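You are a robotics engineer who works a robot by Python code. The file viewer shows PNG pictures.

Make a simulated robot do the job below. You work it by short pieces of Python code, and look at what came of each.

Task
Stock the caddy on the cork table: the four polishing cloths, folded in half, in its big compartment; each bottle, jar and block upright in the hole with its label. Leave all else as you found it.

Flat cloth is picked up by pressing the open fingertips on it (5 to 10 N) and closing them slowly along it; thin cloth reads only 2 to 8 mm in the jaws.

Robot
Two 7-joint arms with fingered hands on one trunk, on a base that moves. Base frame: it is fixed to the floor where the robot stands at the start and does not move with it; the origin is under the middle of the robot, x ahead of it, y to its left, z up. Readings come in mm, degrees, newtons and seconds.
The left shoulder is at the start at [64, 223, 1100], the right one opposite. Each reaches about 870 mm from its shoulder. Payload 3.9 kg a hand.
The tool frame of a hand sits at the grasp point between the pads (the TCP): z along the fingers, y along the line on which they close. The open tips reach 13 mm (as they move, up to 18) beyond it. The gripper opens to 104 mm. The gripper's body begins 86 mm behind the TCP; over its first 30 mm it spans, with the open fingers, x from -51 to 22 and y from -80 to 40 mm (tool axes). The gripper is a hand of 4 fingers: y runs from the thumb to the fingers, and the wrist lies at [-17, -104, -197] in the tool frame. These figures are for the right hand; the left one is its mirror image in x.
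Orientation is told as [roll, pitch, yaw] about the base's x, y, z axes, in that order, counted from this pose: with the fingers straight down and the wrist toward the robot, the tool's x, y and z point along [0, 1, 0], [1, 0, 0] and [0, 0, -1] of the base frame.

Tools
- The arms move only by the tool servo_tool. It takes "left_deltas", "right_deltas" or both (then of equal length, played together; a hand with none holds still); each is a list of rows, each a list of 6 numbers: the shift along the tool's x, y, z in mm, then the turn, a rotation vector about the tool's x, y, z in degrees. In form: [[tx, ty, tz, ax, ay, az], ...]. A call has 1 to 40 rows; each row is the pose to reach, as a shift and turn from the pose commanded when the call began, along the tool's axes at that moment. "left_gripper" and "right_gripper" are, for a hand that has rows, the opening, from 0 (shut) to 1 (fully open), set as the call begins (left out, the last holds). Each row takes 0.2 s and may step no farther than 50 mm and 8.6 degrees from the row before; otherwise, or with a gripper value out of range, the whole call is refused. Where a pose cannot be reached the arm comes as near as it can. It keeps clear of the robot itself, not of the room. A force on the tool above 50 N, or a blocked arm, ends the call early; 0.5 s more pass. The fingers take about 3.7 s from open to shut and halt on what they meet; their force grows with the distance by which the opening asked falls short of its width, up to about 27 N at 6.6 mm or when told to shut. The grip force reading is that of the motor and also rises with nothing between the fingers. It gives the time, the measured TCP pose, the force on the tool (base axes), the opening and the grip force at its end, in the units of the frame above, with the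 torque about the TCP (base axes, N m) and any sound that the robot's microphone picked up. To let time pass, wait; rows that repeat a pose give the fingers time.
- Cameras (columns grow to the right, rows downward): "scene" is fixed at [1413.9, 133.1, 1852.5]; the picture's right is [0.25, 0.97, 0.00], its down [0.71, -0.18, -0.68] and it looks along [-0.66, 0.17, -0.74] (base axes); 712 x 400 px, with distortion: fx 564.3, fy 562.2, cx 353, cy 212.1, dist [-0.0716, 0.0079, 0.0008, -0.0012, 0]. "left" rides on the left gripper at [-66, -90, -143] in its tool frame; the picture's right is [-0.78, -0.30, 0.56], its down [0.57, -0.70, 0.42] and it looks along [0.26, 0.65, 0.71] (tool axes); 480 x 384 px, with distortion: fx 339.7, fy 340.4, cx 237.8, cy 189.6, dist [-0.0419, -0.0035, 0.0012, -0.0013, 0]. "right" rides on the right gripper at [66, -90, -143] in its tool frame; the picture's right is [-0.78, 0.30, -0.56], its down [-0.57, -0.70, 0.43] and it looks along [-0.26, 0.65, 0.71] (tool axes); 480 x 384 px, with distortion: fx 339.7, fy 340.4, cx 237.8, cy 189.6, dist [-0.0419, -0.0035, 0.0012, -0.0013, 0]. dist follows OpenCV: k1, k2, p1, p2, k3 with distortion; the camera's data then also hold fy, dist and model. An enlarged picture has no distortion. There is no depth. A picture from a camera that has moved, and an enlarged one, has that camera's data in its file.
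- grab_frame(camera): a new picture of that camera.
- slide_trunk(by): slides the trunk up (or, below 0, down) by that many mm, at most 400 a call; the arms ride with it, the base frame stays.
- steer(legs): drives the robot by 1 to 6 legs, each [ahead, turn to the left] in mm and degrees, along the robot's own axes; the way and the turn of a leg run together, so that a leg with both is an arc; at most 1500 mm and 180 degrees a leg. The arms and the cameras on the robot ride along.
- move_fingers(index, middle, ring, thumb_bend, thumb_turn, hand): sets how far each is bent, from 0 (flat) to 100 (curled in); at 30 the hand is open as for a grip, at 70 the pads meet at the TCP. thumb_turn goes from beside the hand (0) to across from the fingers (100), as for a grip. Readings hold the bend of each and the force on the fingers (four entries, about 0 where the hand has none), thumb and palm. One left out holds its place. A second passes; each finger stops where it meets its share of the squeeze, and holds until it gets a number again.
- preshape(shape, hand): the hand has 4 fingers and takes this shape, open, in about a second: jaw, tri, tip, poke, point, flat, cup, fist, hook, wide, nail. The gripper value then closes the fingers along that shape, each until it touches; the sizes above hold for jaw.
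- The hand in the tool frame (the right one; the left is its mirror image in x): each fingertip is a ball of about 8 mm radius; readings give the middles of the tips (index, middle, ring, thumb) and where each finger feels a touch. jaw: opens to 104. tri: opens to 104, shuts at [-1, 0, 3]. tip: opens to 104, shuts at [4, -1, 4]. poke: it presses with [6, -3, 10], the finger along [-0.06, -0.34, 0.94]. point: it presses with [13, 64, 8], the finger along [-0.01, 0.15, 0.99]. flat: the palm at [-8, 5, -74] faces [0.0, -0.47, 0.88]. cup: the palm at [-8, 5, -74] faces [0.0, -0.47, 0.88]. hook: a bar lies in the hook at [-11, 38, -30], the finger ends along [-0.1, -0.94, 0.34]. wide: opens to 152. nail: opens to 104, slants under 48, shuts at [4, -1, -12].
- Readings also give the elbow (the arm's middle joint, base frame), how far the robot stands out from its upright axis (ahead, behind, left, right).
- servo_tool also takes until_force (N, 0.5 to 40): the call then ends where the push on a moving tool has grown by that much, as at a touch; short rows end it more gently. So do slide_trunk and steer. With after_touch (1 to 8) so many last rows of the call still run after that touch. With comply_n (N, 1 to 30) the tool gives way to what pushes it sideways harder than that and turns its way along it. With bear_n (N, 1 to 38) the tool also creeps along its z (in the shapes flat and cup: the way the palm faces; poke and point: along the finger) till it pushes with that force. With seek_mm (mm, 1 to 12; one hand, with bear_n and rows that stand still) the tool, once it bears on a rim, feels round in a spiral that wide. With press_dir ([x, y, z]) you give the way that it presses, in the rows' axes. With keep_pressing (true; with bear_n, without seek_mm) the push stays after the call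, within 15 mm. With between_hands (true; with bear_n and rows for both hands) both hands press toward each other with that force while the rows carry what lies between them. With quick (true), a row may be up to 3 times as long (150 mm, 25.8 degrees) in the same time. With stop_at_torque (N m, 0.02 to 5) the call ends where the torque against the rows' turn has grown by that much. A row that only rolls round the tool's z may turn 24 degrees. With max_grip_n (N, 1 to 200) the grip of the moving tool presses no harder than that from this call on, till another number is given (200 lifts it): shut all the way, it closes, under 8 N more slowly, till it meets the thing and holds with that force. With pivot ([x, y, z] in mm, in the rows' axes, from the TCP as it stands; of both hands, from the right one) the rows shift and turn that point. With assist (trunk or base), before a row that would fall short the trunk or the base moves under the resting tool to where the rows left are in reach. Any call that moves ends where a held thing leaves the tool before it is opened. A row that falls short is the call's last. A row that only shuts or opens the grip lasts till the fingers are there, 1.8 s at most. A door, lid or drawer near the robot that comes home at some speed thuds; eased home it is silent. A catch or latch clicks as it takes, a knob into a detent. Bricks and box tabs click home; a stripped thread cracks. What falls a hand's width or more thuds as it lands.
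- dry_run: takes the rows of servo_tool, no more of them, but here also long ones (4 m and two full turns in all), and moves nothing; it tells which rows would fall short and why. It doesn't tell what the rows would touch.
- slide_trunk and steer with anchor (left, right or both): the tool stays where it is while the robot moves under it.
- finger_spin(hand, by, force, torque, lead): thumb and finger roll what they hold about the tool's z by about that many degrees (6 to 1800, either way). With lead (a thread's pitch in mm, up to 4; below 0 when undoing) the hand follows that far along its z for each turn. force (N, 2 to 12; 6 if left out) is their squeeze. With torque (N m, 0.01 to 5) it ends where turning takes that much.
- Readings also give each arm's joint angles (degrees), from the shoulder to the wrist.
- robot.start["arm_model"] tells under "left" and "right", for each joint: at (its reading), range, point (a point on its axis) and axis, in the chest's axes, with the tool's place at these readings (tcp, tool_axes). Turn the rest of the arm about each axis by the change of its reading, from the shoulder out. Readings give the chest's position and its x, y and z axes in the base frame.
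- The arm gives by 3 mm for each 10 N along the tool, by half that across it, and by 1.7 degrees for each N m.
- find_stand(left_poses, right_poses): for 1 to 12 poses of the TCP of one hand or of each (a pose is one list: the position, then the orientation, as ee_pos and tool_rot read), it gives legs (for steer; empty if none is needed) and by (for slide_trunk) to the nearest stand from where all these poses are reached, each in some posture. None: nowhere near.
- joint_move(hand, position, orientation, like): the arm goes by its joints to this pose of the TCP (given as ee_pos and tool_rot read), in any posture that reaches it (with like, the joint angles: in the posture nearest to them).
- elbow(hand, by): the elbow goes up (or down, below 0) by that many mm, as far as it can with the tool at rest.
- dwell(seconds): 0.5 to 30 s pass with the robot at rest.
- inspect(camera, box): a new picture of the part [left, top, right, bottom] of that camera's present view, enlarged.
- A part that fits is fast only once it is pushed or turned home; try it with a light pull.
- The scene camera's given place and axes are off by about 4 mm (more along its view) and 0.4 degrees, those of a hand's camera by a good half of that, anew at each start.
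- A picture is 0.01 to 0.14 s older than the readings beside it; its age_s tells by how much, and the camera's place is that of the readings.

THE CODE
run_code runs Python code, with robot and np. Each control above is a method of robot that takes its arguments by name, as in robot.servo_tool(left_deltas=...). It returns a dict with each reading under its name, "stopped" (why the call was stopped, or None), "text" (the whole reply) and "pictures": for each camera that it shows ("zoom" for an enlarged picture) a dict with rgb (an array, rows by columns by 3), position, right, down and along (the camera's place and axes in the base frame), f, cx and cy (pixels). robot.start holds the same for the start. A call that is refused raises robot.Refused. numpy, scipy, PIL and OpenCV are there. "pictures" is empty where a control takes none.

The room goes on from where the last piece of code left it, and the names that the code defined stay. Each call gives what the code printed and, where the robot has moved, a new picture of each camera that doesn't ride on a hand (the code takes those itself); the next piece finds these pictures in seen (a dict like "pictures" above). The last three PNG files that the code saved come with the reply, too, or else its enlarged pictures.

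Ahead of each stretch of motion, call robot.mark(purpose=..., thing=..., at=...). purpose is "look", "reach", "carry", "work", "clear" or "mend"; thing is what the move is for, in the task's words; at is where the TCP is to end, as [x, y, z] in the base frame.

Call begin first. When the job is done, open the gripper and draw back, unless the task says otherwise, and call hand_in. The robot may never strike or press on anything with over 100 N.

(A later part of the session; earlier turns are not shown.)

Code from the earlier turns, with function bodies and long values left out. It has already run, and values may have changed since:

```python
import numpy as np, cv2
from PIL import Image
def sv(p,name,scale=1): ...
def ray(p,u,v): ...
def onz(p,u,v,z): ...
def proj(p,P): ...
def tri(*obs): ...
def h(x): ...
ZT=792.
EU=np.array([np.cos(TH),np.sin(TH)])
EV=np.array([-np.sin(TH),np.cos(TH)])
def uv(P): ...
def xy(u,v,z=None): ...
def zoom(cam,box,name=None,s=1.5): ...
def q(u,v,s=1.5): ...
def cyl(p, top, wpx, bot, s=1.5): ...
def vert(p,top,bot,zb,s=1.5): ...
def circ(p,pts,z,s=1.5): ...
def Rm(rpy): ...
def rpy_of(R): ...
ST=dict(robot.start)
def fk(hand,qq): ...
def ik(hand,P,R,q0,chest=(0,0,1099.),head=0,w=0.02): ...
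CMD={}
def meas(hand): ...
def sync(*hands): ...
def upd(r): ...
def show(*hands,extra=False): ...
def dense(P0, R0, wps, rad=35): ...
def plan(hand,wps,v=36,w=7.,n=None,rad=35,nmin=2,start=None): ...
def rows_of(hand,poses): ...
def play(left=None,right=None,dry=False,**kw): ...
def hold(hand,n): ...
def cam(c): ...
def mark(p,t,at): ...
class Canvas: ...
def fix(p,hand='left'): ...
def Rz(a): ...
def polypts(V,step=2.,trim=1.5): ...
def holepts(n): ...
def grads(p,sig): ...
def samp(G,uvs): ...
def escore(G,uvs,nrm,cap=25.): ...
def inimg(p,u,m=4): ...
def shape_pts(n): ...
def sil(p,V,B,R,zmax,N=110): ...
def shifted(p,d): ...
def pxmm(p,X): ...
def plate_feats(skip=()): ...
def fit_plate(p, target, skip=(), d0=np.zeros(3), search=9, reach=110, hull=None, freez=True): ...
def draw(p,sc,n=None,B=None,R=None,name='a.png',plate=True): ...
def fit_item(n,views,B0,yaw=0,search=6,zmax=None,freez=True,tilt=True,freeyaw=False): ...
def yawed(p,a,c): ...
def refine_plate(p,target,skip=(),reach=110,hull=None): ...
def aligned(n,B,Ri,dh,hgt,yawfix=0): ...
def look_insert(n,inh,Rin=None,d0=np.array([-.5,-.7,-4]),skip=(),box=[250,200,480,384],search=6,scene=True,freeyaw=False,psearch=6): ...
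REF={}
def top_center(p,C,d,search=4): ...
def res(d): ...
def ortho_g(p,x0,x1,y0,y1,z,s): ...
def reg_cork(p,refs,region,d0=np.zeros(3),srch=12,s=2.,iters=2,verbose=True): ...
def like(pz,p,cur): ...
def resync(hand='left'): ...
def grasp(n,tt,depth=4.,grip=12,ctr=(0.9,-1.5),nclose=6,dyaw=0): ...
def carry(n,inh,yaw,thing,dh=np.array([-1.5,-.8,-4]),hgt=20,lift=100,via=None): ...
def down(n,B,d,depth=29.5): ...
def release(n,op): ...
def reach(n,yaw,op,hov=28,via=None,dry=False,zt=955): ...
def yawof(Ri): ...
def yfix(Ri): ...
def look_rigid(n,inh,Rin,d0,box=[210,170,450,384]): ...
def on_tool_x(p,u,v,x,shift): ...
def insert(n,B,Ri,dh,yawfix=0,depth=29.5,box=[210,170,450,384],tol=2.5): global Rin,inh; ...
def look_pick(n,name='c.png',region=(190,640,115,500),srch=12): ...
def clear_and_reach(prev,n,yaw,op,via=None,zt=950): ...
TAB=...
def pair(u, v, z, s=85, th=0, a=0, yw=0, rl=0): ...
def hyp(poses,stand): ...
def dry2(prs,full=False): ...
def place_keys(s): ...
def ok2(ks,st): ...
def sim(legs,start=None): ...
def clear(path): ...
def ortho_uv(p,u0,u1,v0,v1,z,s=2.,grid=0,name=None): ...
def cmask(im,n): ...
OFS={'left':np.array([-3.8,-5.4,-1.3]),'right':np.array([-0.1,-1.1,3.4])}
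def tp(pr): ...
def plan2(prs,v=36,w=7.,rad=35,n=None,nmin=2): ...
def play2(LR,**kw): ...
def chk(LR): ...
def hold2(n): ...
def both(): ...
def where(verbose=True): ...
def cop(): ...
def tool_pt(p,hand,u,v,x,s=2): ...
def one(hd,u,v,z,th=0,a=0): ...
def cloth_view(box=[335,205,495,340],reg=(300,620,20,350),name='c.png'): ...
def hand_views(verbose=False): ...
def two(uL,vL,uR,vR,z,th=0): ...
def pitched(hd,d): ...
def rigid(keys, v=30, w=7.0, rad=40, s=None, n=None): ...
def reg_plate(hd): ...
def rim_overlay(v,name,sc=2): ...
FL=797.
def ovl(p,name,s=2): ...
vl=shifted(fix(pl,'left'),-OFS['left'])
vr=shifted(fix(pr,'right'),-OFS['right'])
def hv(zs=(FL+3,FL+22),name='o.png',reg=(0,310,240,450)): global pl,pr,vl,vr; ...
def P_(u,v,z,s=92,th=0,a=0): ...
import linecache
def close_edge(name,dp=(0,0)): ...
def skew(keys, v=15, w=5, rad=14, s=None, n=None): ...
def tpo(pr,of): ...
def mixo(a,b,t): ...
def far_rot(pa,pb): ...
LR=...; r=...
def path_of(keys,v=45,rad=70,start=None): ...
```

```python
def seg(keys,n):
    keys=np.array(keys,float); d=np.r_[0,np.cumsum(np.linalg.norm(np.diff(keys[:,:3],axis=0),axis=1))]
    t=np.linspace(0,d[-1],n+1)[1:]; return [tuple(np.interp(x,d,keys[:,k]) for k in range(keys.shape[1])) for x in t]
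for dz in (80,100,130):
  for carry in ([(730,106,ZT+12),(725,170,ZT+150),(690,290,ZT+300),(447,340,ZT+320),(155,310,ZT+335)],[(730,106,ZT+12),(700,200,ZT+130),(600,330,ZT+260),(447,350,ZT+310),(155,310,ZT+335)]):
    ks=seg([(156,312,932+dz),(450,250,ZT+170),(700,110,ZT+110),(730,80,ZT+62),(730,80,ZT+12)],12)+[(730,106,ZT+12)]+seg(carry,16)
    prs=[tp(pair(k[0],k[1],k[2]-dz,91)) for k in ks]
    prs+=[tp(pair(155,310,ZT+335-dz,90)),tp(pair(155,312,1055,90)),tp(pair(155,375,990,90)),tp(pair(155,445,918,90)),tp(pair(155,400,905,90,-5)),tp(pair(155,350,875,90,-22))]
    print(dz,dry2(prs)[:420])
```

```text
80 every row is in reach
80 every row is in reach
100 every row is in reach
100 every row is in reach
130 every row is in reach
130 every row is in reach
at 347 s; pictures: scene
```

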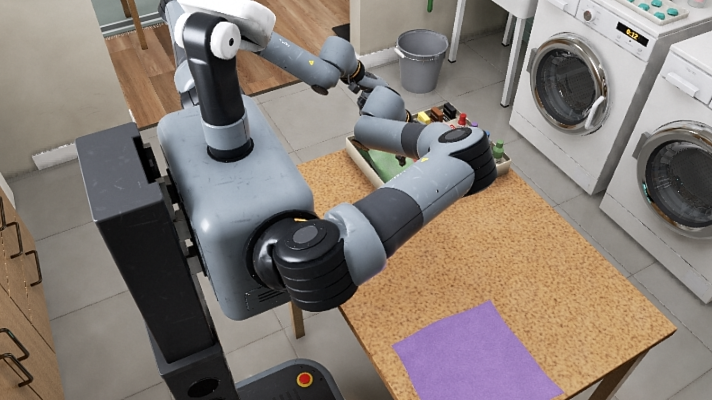

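```python
OF_HI={k:v.copy() for k,v in OFS.items()}
OF_PUR={'left':np.array([-11.,-2.,3.]),'right':np.array([1.,-4.,5.])}
mark('reach','purple polishing cloth',tpo(pair(730,80,ZT+14,92),OF_PUR)[0][0])
r=upd(robot.slide_trunk(by=80)); sync(); print(r['stopped'],ST['chest position'])
prs=[tpo(pair(450,250,ZT+170,92),OF_PUR),tpo(pair(700,105,ZT+110,92.5,0.5),OF_PUR),tpo(pair(730,80,ZT+62,92.5,0.7),OF_PUR)]
LR=plan2(prs,v=38,rad=70); print(len(LR[0])); assert chk(LR)
r=play2(LR,g=0.52); OFS.update({k:v.copy() for k,v in OF_PUR.items()}); both()
zs=zoom('scene',[335,110,455,220],'c.png')
def hand_views2(refs,srch=12):
    out={}
    for hd in ('left','right'):
        p=fix(cam(hd),hd); P,R=meas(hd); r=reg_cork(p,refs,(P[0]-300,P[0]+300,P[1]-220,P[1]+400),d0=-OFS[hd],srch=srch)
        if r is None: out[hd]=shifted(p,-OFS[hd]); continue
        v,t_=r; Q=np.r_[P[:2],ZT]; o=t_(Q)-Q; print(hd,'told-scene',o,'TCP uv',uv(P-o),'height',round(P[2]-o[2]-ZT,1)); out[hd]=v; out[hd+'_o']=o
    return out
V=hand_views2(TAB+[REF['purple'],REF['green']])
ims=[ortho_uv(V[hd],580,880,20,330,ZT+1,2,25) for hd in ('left','right')]
Image.fromarray(np.concatenate(ims,1)).save('o.png')
```

```text
None [759.2, 64.2, 1306.9]
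21
t 353.2 stopped: None
  left [872.3, 385.4, 853.4] [0.3, -0.7, 103.4] F [0.0, 0.5, 0.1] gap 52.2 grip 0.1 | cmd [872.6 386.7 857. ] [ -0.   -0.7 103.3]
    tips [[-9.5, 34.1, 3.8], [10.2, 34.6, 4.1], [30.3, -7.1, -54.6], [0.2, -36.0, 3.1]] ff [0.1, 0.1, 0.0, 0.0, 0.0, 0.1] 
    q [34.1, 0.0, -98.4, 93.1, -3.9, -98.2, 108.2] elbow [536.1, 248.2, 1066.1]
  right [1065.8, 427.9, 860.0] [-0.1, -0.7, 103.5] F [-0.1, -0.3, -0.2] gap 52.5 grip 0.0 | cmd [1064.6  427.3  859. ] [ -0.   -0.7 103.3]
    tips [[10.1, 34.5, 4.0], [-11.2, 35.7, 4.4], [-29.9, -7.6, -53.4], [0.5, -35.9, 2.7]] ff [0.1, 0.0, 0.1, 0.0, 0.0, 0.1] 
    q [44.4, 105.6, -121.8, 120.3, -60.0, -30.4, 149.9] elbow [1235.1, 266.1, 1367.0]
matches 142 x [8.85, -0.31, 5.31, -0.37, -1.58, 0.31] rms 0.04
left told-scene [-14.2   2.2  -2.1] TCP uv [639.1  74. ] height 63.5
matches 113 x [1.4, 1.86, -5.41, 0.16, -0.1, 0.24] rms 0.04
right told-scene [-1.3 -2.6  5.1] TCP uv [825.7  78.4] height 62.9
at 353 s; pictures: scene, c.png, o.png
```

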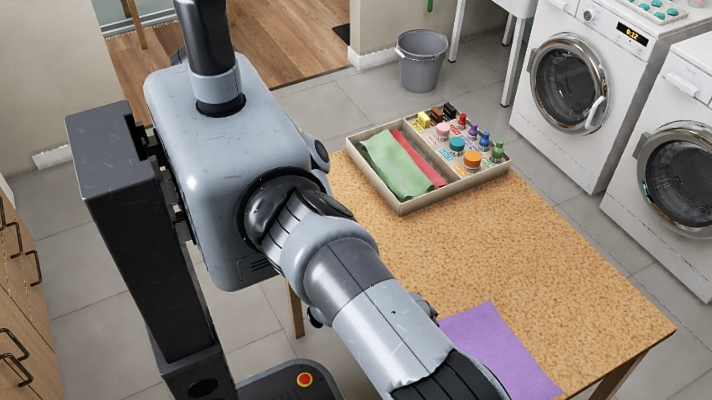

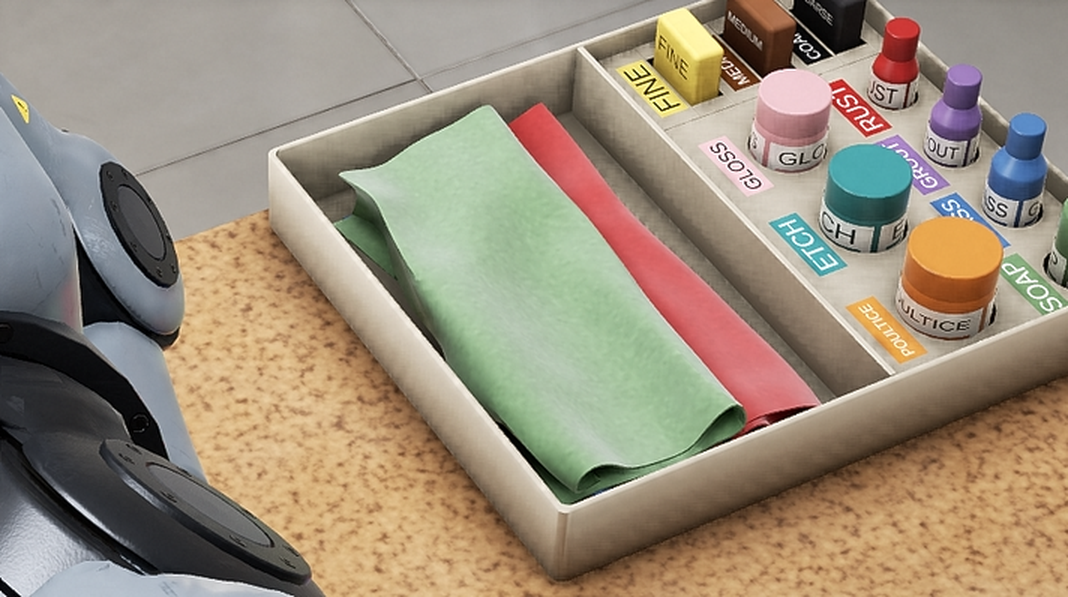

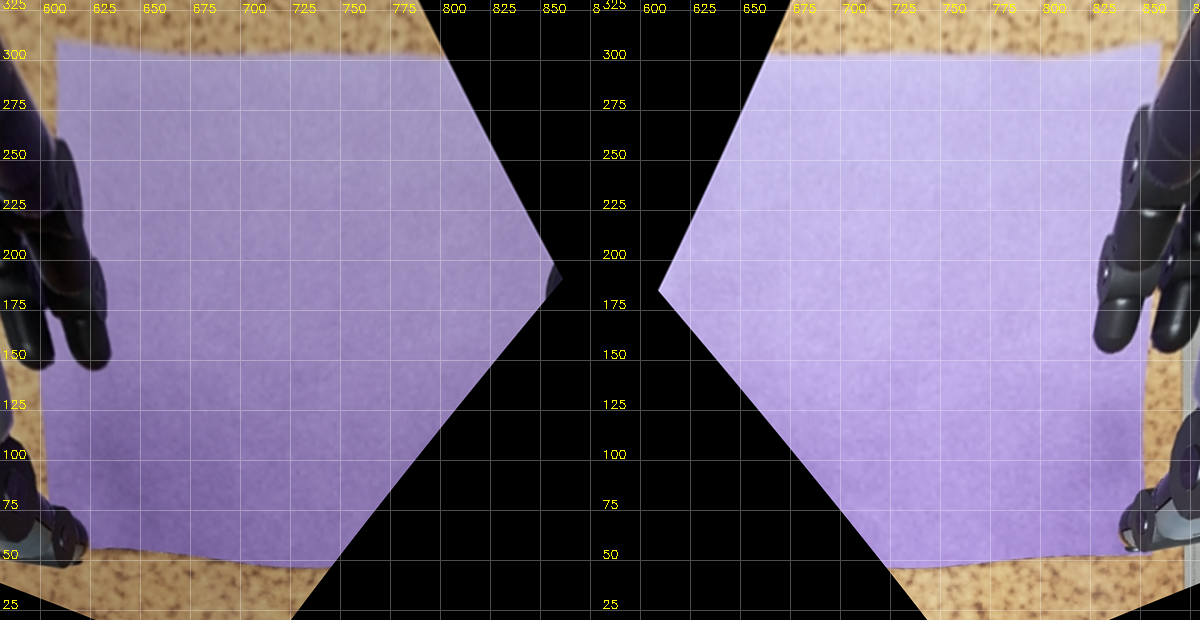

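```python
OF_PUR={'left':V['left_o'].copy(),'right':V['right_o'].copy()}; OFS.update({k:v.copy() for k,v in OF_PUR.items()}); sync()
LR=plan2([two(636.5,80,820.5,77,ZT+32,0.8),[one('left',636.5,80,ZT+20,1.4),one('right',820.5,77,ZT+20,0.5)]],v=14,rad=10); assert chk(LR)
play2(LR); play2(hold2(4),bear_n=7); both(); cop()
zoom('left',[190,180,330,384],'a.png',2); zoom('right',[150,180,290,384],'b.png',2)
```

```text
t 355.8 stopped: None
  left [868.8, 390.9, 806.1] [-0.3, -1.6, 102.8] F [-0.8, 1.1, 8.8] gap 52.5 grip 0.1 | cmd [868.8 390.9 806.1] [ -0.3  -1.6 102.8]
    tips [[-9.5, 34.1, 3.8], [10.2, 34.6, 4.1], [30.3, -7.1, -54.6], [0.2, -36.0, 3.1]] ff [0.0, 0.0, 0.0, 0.0, 6.6, 0.0] 
    q [32.5, -0.3, -101.1, 84.9, -6.1, -90.4, 110.9] elbow [537.2, 240.0, 1060.9]
  right [1060.4, 425.9, 813.4] [-0.1, -0.4, 103.2] F [0.6, 1.3, 8.3] gap 52.8 grip 0.0 | cmd [1060.4  425.9  813.4] [ -0.1  -0.4 103.2]
    tips [[10.1, 34.5, 4.0], [-11.2, 35.7, 4.4], [-29.9, -7.6, -53.4], [0.5, -35.9, 2.7]] ff [0.1, 0.1, 0.0, 0.0, 7.1, 0.0] 
    q [40.6, 95.1, -121.1, 112.7, -58.2, -35.1, 152.0] elbow [1229.9, 295.9, 1325.1]
  ! left_touch: [-, -, -, [-3.7, -40.3, 12.9]]
  ! right_touch: [-, -, -, [4.5, -40.7, 13.4]]
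left F tool [ 0.5  1.5 -8.8] T [289.2  36.1 -40.5] centre of pressure x,y 3.3 -35.6
right F tool [-0.9  1.2 -8.3] T [206.2  -3.1  19.6] centre of pressure x,y 1.2 -27.0
at 356 s; pictures: scene, a.png, b.png
```

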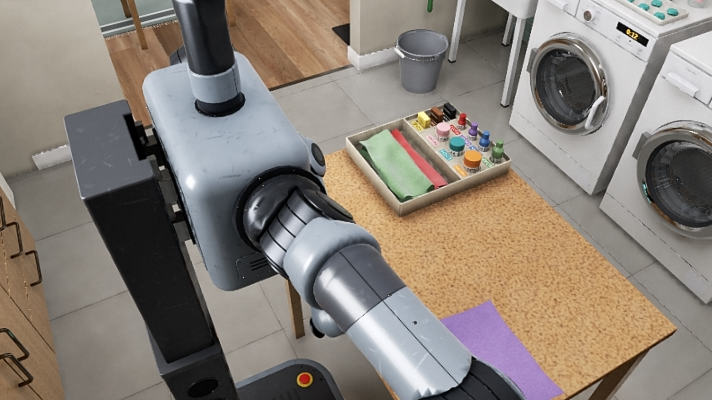

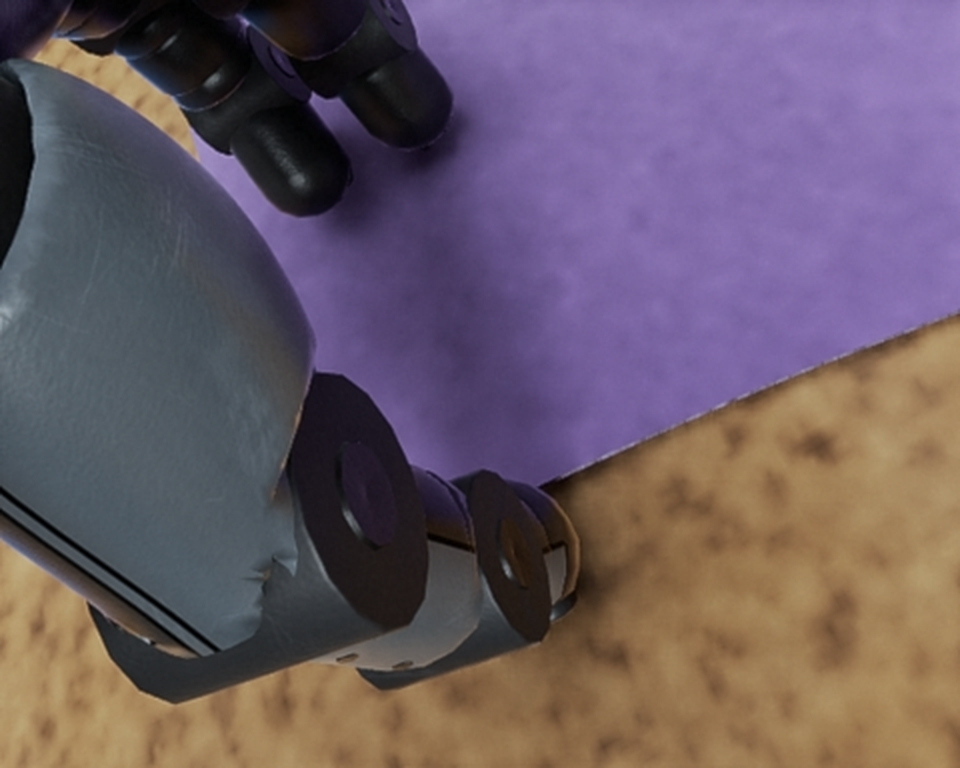

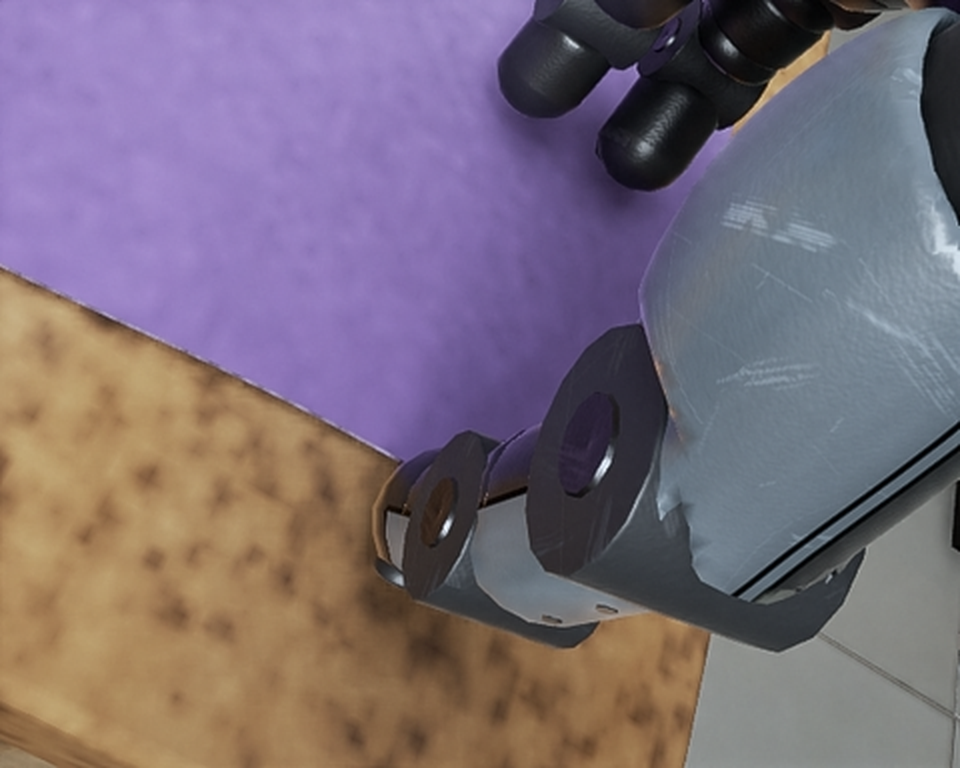

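```python
close_edge('purple polishing cloth',(1.1,0.8))
sv(cam('left'),'a.png',2); sv(cam('right'),'b.png',2)
```

```text
t 358.7 stopped: None
  left [863.1, 414.9, 805.8] [0.0, -0.6, 102.8] F [0.9, -2.1, 4.4] gap 0.0 grip 27.8 | cmd [863.1 414.9 805.8] [  0.   -0.6 102.8]
    tips [[-6.9, -1.9, 3.0], [11.5, 0.4, -0.1], [29.7, -6.4, -58.1], [2.2, -7.7, 1.0]] ff [0.1, 0.1, 0.1, 0.1, 0.1, 0.0] 
    q [33.8, 0.2, -98.2, 83.6, -4.1, -88.0, 108.3] elbow [534.9, 246.9, 1065.0]
  right [1053.2, 449.6, 813.0] [0.2, 0.0, 103.2] F [-1.6, -2.7, 5.6] gap 2.9 grip 26.6 | cmd [1053.2  449.6  813. ] [  0.2   0.  103.2]
    tips [[7.2, 1.0, 2.5], [-11.6, 1.6, 0.4], [-30.0, -6.6, -58.7], [-1.3, -12.8, 1.1]] ff [0.1, 0.1, 0.0, 0.0, 0.0, 0.0] 
    q [42.3, 93.8, -119.4, 111.5, -54.1, -32.1, 149.8] elbow [1227.0, 303.2, 1322.0]
t 360.0 stopped: None
  left [861.9, 416.3, 807.1] [0.0, -0.6, 102.9] F [0.4, 0.1, 0.3] gap 0.0 grip 27.4 | cmd [863.1 414.9 809.3] [  0.   -0.6 102.8]
    tips [[-6.9, -1.9, 3.0], [11.4, -0.2, 1.7], [30.1, -4.3, -64.2], [1.3, -6.0, 1.0]] ff [0.0, 0.0, 0.0, 0.0, 0.1, 0.0] 
    q [33.8, 0.5, -98.1, 84.1, -4.3, -88.1, 108.2] elbow [532.9, 246.9, 1064.9]
  right [1054.1, 450.8, 814.2] [0.2, 0.1, 103.2] F [-2.0, -1.0, 1.3] gap 0.0 grip 27.2 | cmd [1053.2  449.6  816.5] [  0.2   0.  103.2]
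    tips [[7.2, 1.0, 2.5], [-10.6, 0.5, 2.3], [-29.4, -5.3, -63.8], [-0.6, -11.5, 2.7]] ff [0.1, 0.1, 0.1, 0.1, 0.0, 0.1] 
    q [42.3, 94.3, -119.3, 111.8, -54.0, -32.0, 149.7] elbow [1227.9, 303.0, 1324.0]
at 360 s; pictures: scene, a.png, b.png
```

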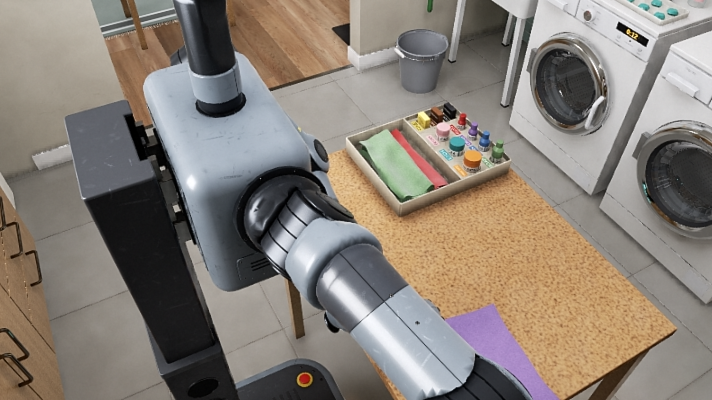

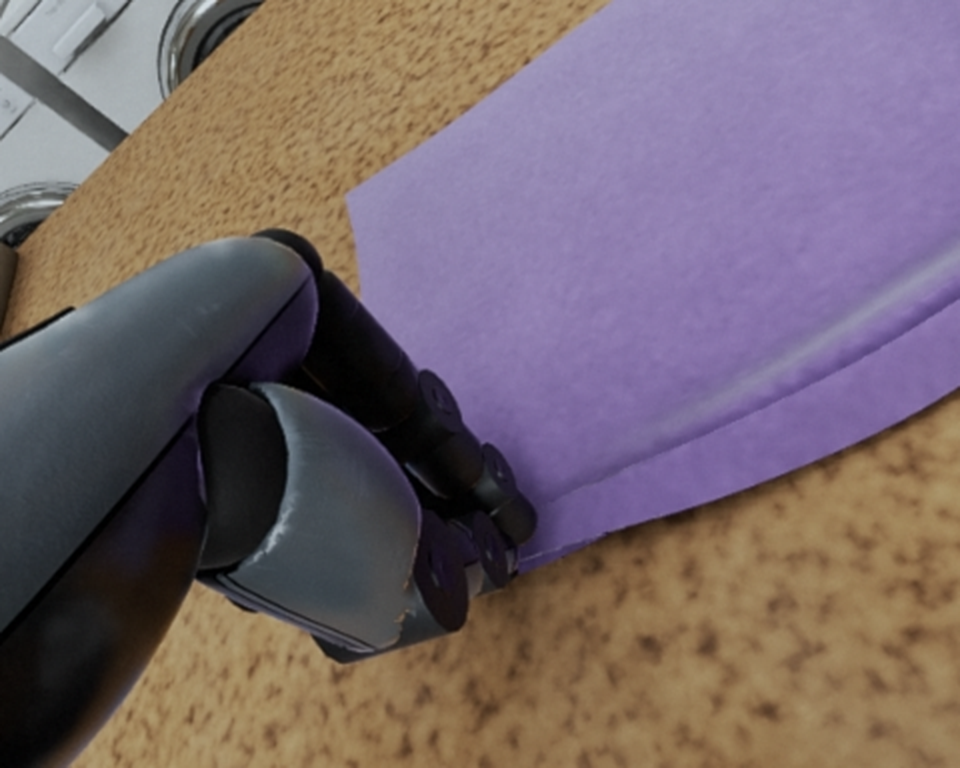

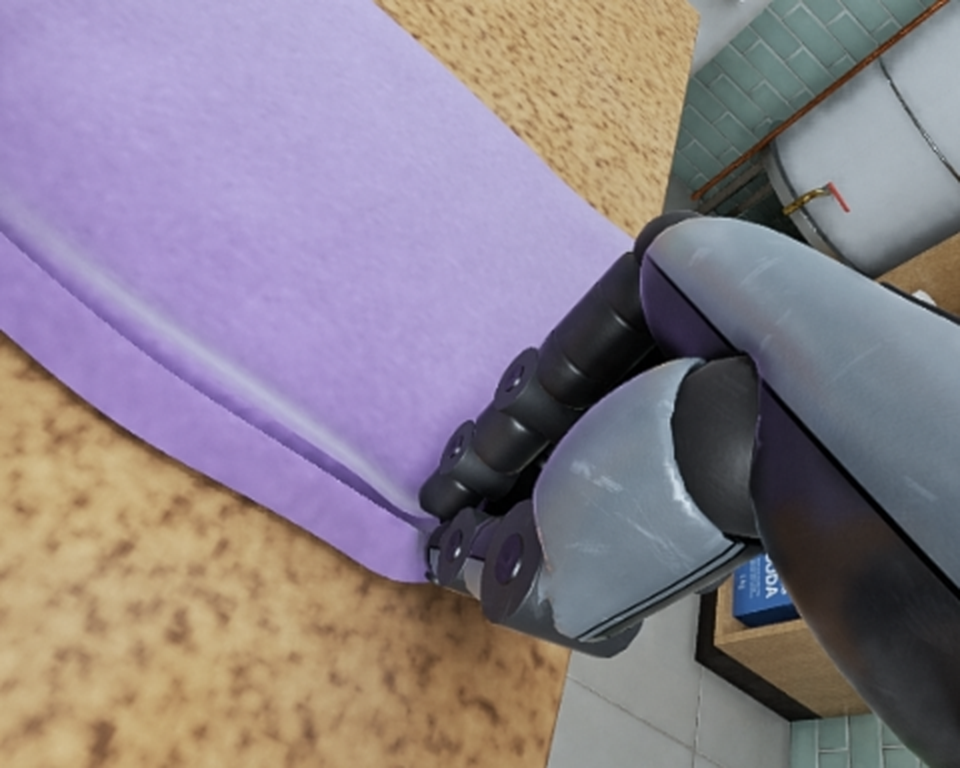

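```python
zoom('left',[205,215,325,311],'a.png',2); zoom('right',[155,215,275,311],'b.png',2)
cloth_view([385,290,575,400],(570,890,20,360),'p.png');
```

```text
at 360 s; pictures: a.png, b.png, p.png
```

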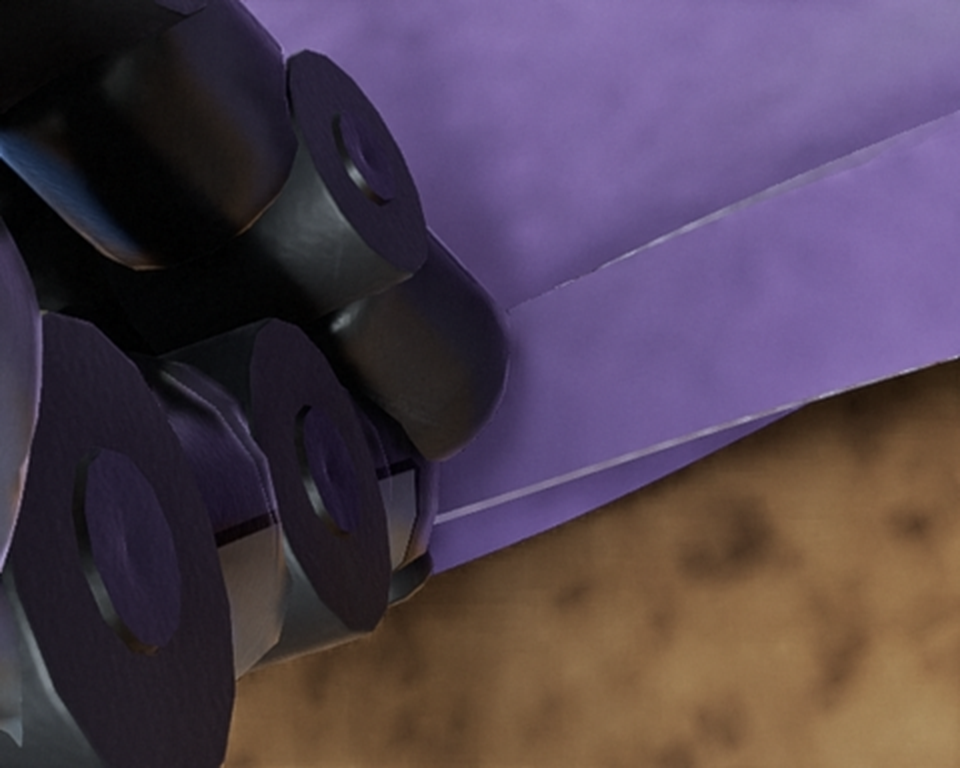

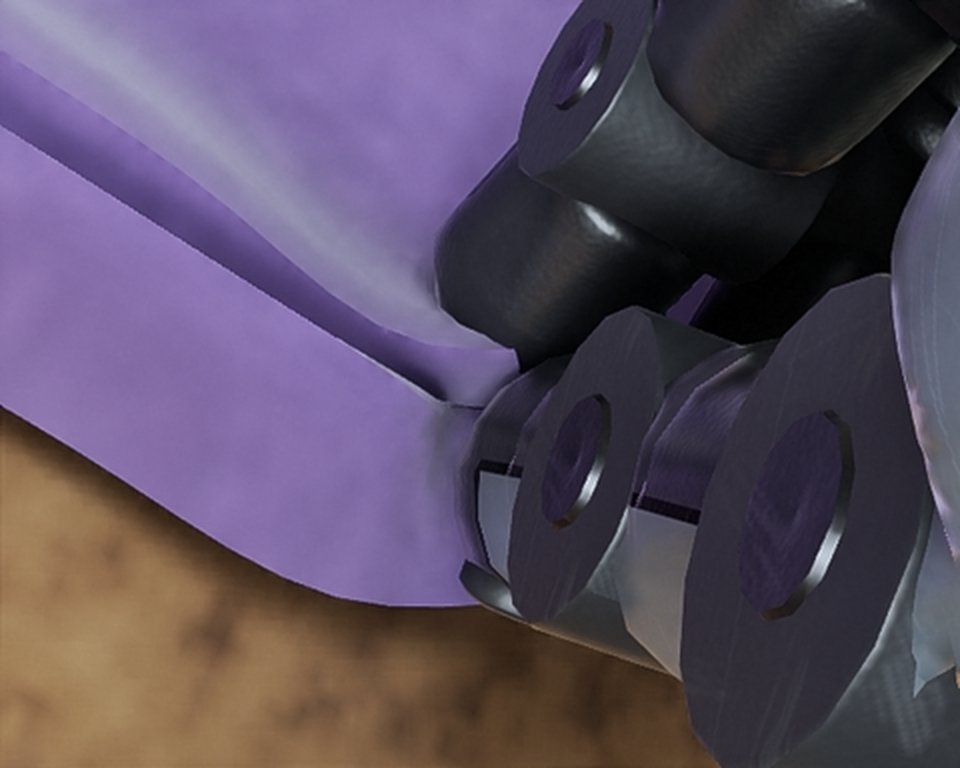

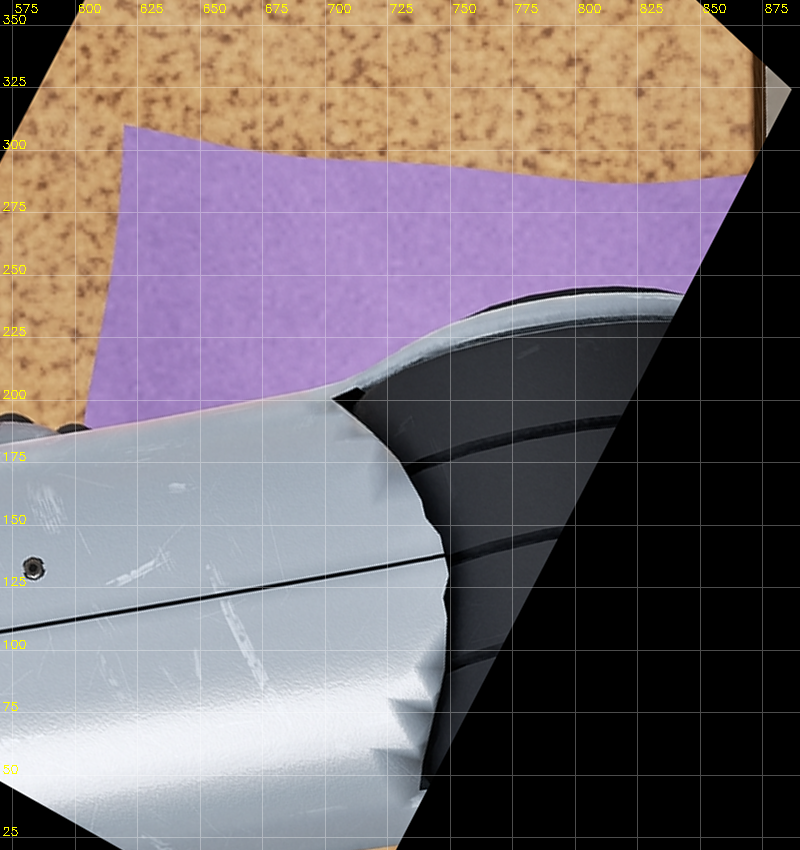

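```python
sync()
mark('mend','purple polishing cloth',tp(pair(728.5,82,ZT+48,92))[0][0])
LR=plan2([two(636.5,100,820.5,97,ZT+25,0.4),two(636.5,84,820.5,81,ZT+48,0.2)],n=10,rad=10); assert chk(LR)
r=play2(LR,g=0.52); both()
V=hand_views2(TAB,srch=8)
sv(cam('left'),'a.png',2); sv(cam('right'),'b.png',2)
ims=[ortho_uv(V[hd],580,890,20,330,ZT+1,2,25) for hd in ('left','right')]
Image.fromarray(np.concatenate(ims,1)).save('o.png')
```

```text
t 362.4 stopped: None
  left [868.3, 395.4, 837.7] [0.0, -0.5, 103.4] F [0.0, 0.5, 0.2] gap 53.9 grip 0.0 | cmd [867.5 394.6 837.9] [  0.   -0.2 103.3]
    tips [[-9.7, 35.4, 3.6], [11.0, 34.1, 3.8], [30.5, -6.4, -55.0], [-0.3, -35.7, 3.1]] ff [0.1, 0.1, 0.0, 0.0, 0.0, 0.1] 
    q [32.7, 0.6, -97.5, 90.3, -5.4, -94.7, 107.3] elbow [532.9, 241.9, 1062.2]
  right [1060.8, 429.8, 845.2] [0.0, -0.4, 103.2] F [-0.3, -0.2, -0.1] gap 52.9 grip 0.0 | cmd [1060.1  429.2  845.1] [  0.   -0.2 103.3]
    tips [[9.6, 35.5, 4.1], [-11.2, 35.0, 3.7], [-29.7, -7.2, -53.5], [-0.4, -36.4, 3.0]] ff [0.0, 0.1, 0.0, 0.0, 0.0, 0.0] 
    q [41.5, 102.0, -119.4, 118.5, -57.4, -31.9, 148.7] elbow [1234.0, 276.9, 1353.1]
matches 48 x [9.02, -0.08, 4.31, -0.26, -1.64, 0.34] rms 0.04
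left told-scene [-14.1   1.5  -1.2] TCP uv [637.5  85.3] height 46.9
matches 46 x [0.32, 2.38, -5.44, 0.09, -0.16, 0.2] rms 0.03
right told-scene [-0.5 -2.8  5.2] TCP uv [820.5  81.9] height 48.0
at 362 s; pictures: scene, a.png, b.png, o.png
```

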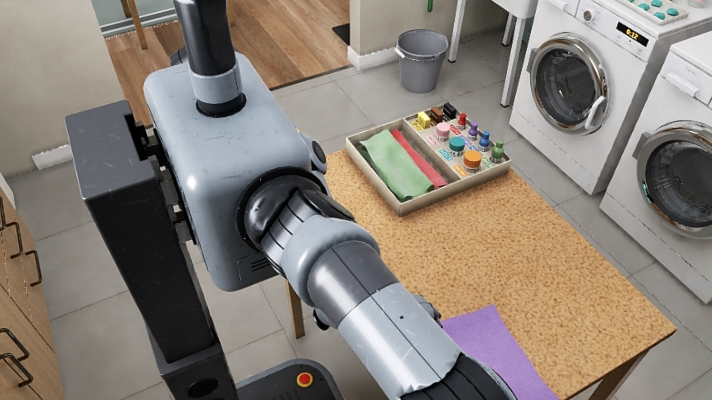

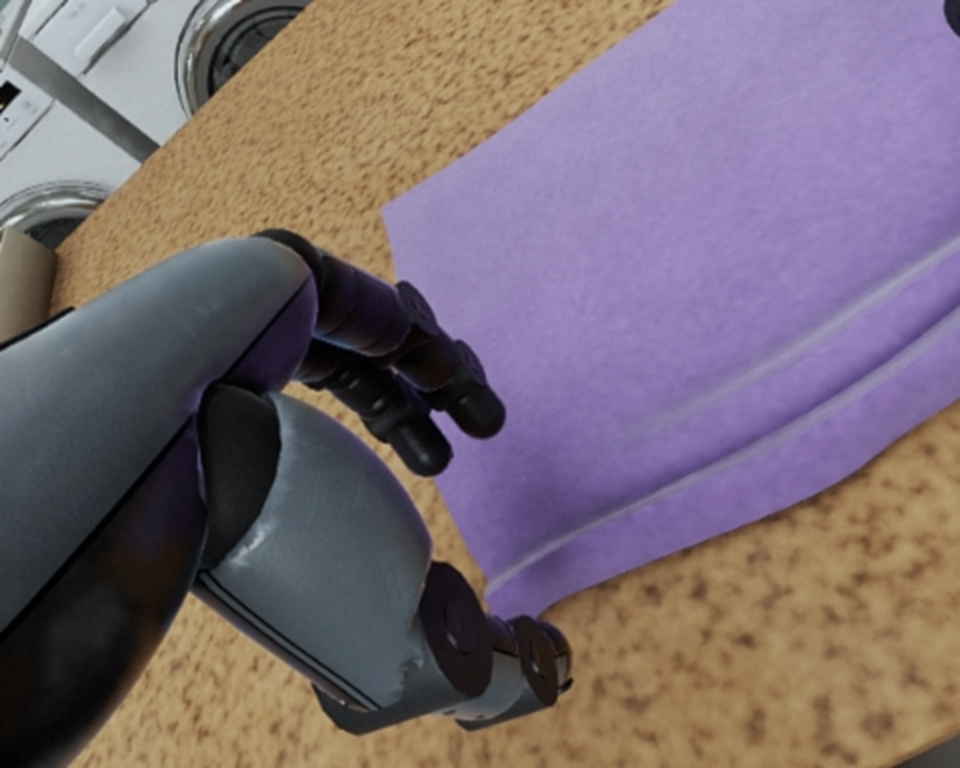

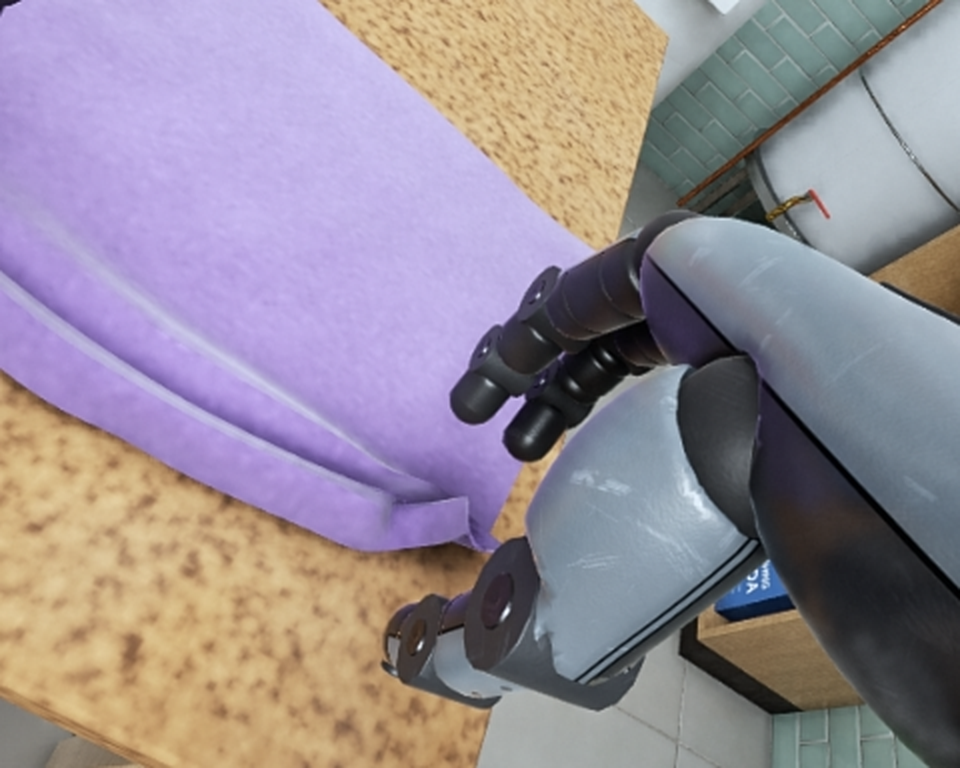

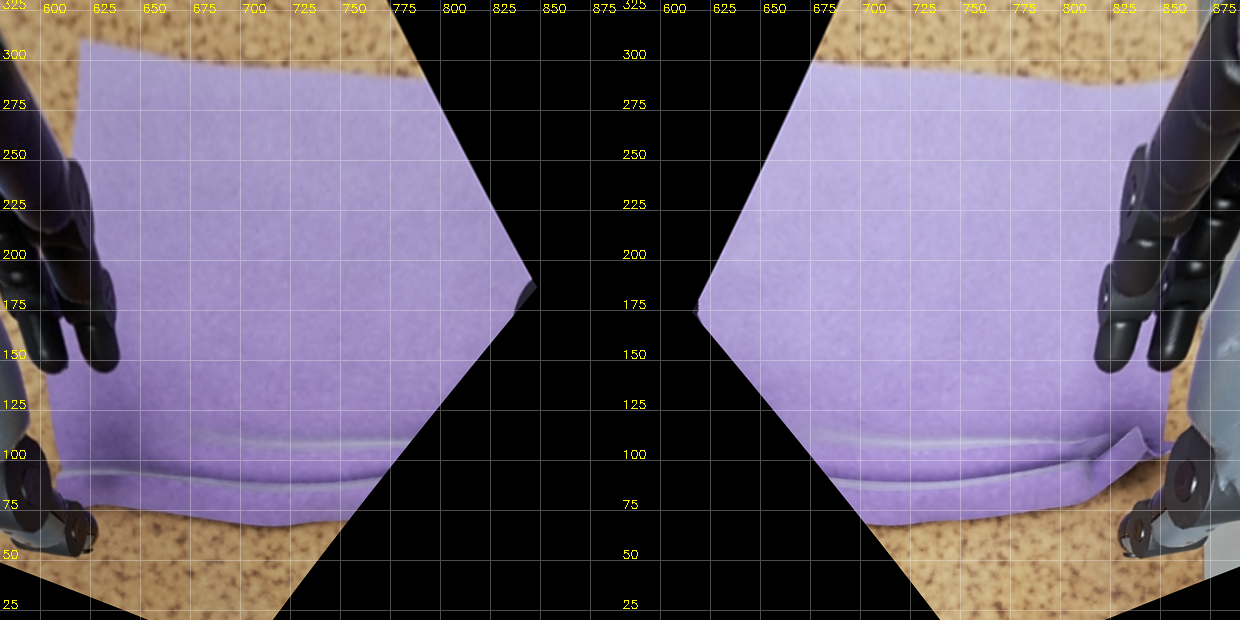

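```python
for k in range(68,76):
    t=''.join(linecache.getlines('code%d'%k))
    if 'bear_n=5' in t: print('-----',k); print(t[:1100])
OFS['left']=V['left_o'].copy(); OFS['right']=V['right_o'].copy()
LR=plan2([two(640,92,824,90,ZT+44,-6),two(640,94,824,92,ZT+27,-8)],n=9,rad=10); print(chk(LR))
print(dry2([two(640,94,824,92,ZT+22,-8),two(636,138,816,152,ZT+22,-8),two(636,125,816,125,ZT+45,0),two(636,120,816,120,ZT+14,0),two(636,146,816,146,ZT+14,0)]))
```

```text
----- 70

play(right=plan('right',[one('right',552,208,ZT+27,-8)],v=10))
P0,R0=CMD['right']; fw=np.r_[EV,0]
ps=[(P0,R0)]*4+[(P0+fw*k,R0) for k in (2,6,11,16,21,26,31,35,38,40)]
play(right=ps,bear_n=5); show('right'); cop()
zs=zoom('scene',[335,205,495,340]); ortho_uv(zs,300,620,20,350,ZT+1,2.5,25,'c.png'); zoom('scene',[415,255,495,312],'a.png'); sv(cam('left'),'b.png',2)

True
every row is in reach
at 362 s; pictures: scene
```

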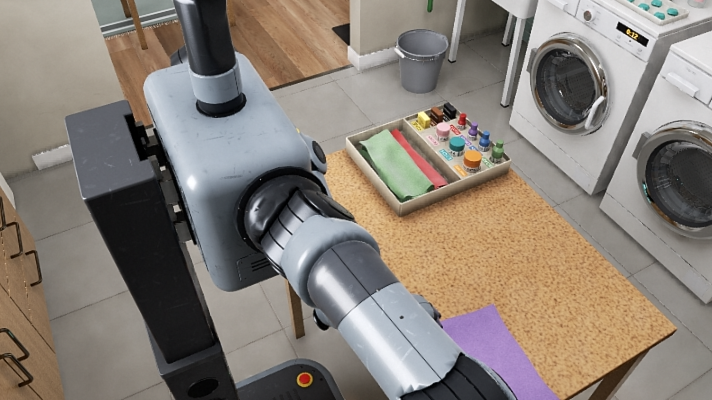

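```python
zs=zoom('scene',[335,110,455,220])
for nm,(v_,a,b),(c,d) in [('green fold left',(vl,476,500),(490,105)),('green top corner left',(vl,578,707),(340,174)),('green lower corner left',(vl,622,716),(334,224)),('green fold right',(vr,432,477),(741,406)),('red fold left',(vl,466,470),(541,103))]:
    X,e=tri((v_,h(a),h(b)),(zs,*q(c,d))); print(nm,uv(X),round(X[2],1),e)
for nm,(c,d) in [('green near right bulge',(600,465)),('green mid right',(660,465))]:
    for z in (825,830,835): print(nm,z,uv(onz(zs,*q(c,d),z)))
```

```text
green fold left [ 23.1 377.2] 837.7 [1.2, 1.2]
green top corner left [ 26.8 285.6] 828.0 [0.9, 0.9]
green lower corner left [ 30.2 281. ] 798.1 [1.4, 1.4]
green fold right [268.7 374.5] 829.8 [0.1, 0.1]
red fold left [ 12.9 412.6] 815.7 [2.4, 2.4]
green near right bulge 825 [267.6 296.5]
green near right bulge 830 [271.6 293.6]
green near right bulge 835 [275.6 290.7]
green mid right 825 [280.7 321.7]
green mid right 830 [284.7 318.7]
green mid right 835 [288.6 315.7]
at 362 s; pictures: 687_zoom.png
```

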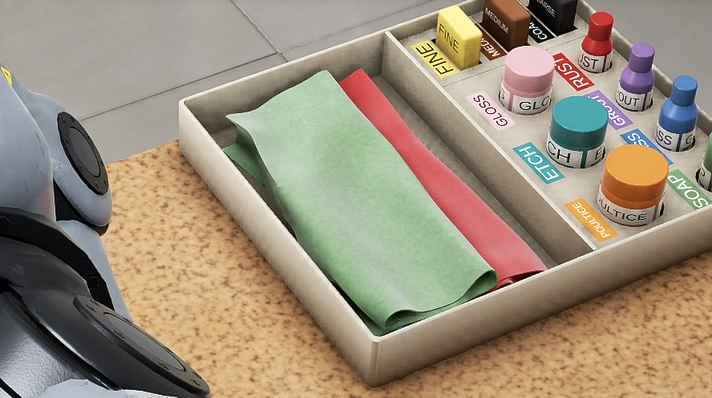

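```python
mark('mend','purple polishing cloth',two(636,236,820,247,ZT+22,-8)[0][0])
LR=plan2([two(646,180,830,176,ZT+50,-7),two(648,194,832,190,ZT+27,-8)],n=11,rad=20); assert chk(LR)
r=play2(LR,g=1.0); both()
ks=np.array([0,0,0,0,2,6,12,19,26,33,40,46,51,55,57])/57
LR=[[(CMD[hd][0]+np.r_[EU*du+EV*dv,0]*k,CMD[hd][1]) for k in ks] for hd,du,dv in (('left',-12,42),('right',-12.5,57))]
assert chk(LR) and not r['stopped']
play2(LR,bear_n=5); both(); cop()
sv(cam('left'),'a.png',2); sv(cam('right'),'b.png',2); cloth_view([385,270,600,400],(570,890,20,400),'p.png');
```

```text
t 365.1 stopped: None
  left [853.3, 504.5, 817.7] [0.1, 7.6, 103.3] F [0.0, 0.4, 0.4] gap 103.6 grip 0.1 | cmd [853.5 503.6 817.8] [  0.    8.  103.3]
    tips [[-11.7, 58.1, 2.6], [11.3, 59.4, 4.5], [30.5, -6.4, -55.0], [-0.2, -58.9, 1.2]] ff [0.0, 0.1, 0.0, 0.1, 0.0, 0.0] 
    q [43.3, -0.9, -88.2, 75.6, 12.6, -79.6, 98.6] elbow [541.0, 289.1, 1097.1]
  right [1047.7, 538.6, 824.0] [-0.1, 7.9, 103.2] F [0.2, -0.2, -0.1] gap 101.5 grip 0.1 | cmd [1047.1  537.7  824.2] [  0.    8.  103.3]
    tips [[12.4, 59.0, 1.9], [-11.5, 59.2, 3.8], [-29.7, -7.2, -53.5], [0.1, -59.7, 0.7]] ff [0.1, 0.1, 0.0, 0.0, 0.0, 0.0] 
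    q [56.1, 89.5, -121.4, 106.8, -20.8, -18.6, 125.3] elbow [1210.1, 336.9, 1326.0]
t 368.6 stopped: None
  left [835.3, 538.3, 816.7] [-0.4, 7.4, 103.4] F [1.7, -4.7, 8.0] gap 103.2 grip 0.1 | cmd [835.3 538.3 816.7] [ -0.4   7.4 103.4]
    tips [[-11.7, 58.1, 2.6], [11.3, 59.4, 4.5], [30.5, -6.4, -55.0], [-0.2, -58.9, 1.2]] ff [0.0, 0.1, 0.1, 0.0, 0.0, 0.0] 
    q [44.8, -0.1, -85.6, 71.5, 14.1, -75.2, 95.3] elbow [537.9, 296.0, 1103.0]
  right [1024.3, 587.5, 820.6] [-0.6, 7.6, 103.0] F [1.8, -2.8, 6.0] gap 101.5 grip 0.1 | cmd [1024.3  587.5  820.6] [ -0.6   7.6 103. ]
    tips [[12.4, 59.0, 1.9], [-10.7, 63.1, 3.7], [-29.7, -7.2, -53.5], [0.1, -59.7, 0.7]] ff [0.0, 0.0, 0.0, 0.0, 0.1, 0.1] 
    q [62.2, 81.5, -123.8, 101.1, -9.0, -18.4, 119.9] elbow [1187.0, 372.8, 1315.1]
left F tool [-0.6 -6.  -7.3] T [-275.9   73.7  -37.9] centre of pressure x,y 11.4 50.1
right F tool [-1.2 -3.9 -5.5] T [-402.8  -58.9  113. ] centre of pressure x,y -7.5 83.6
at 369 s; pictures: scene, a.png, b.png, p.png
```

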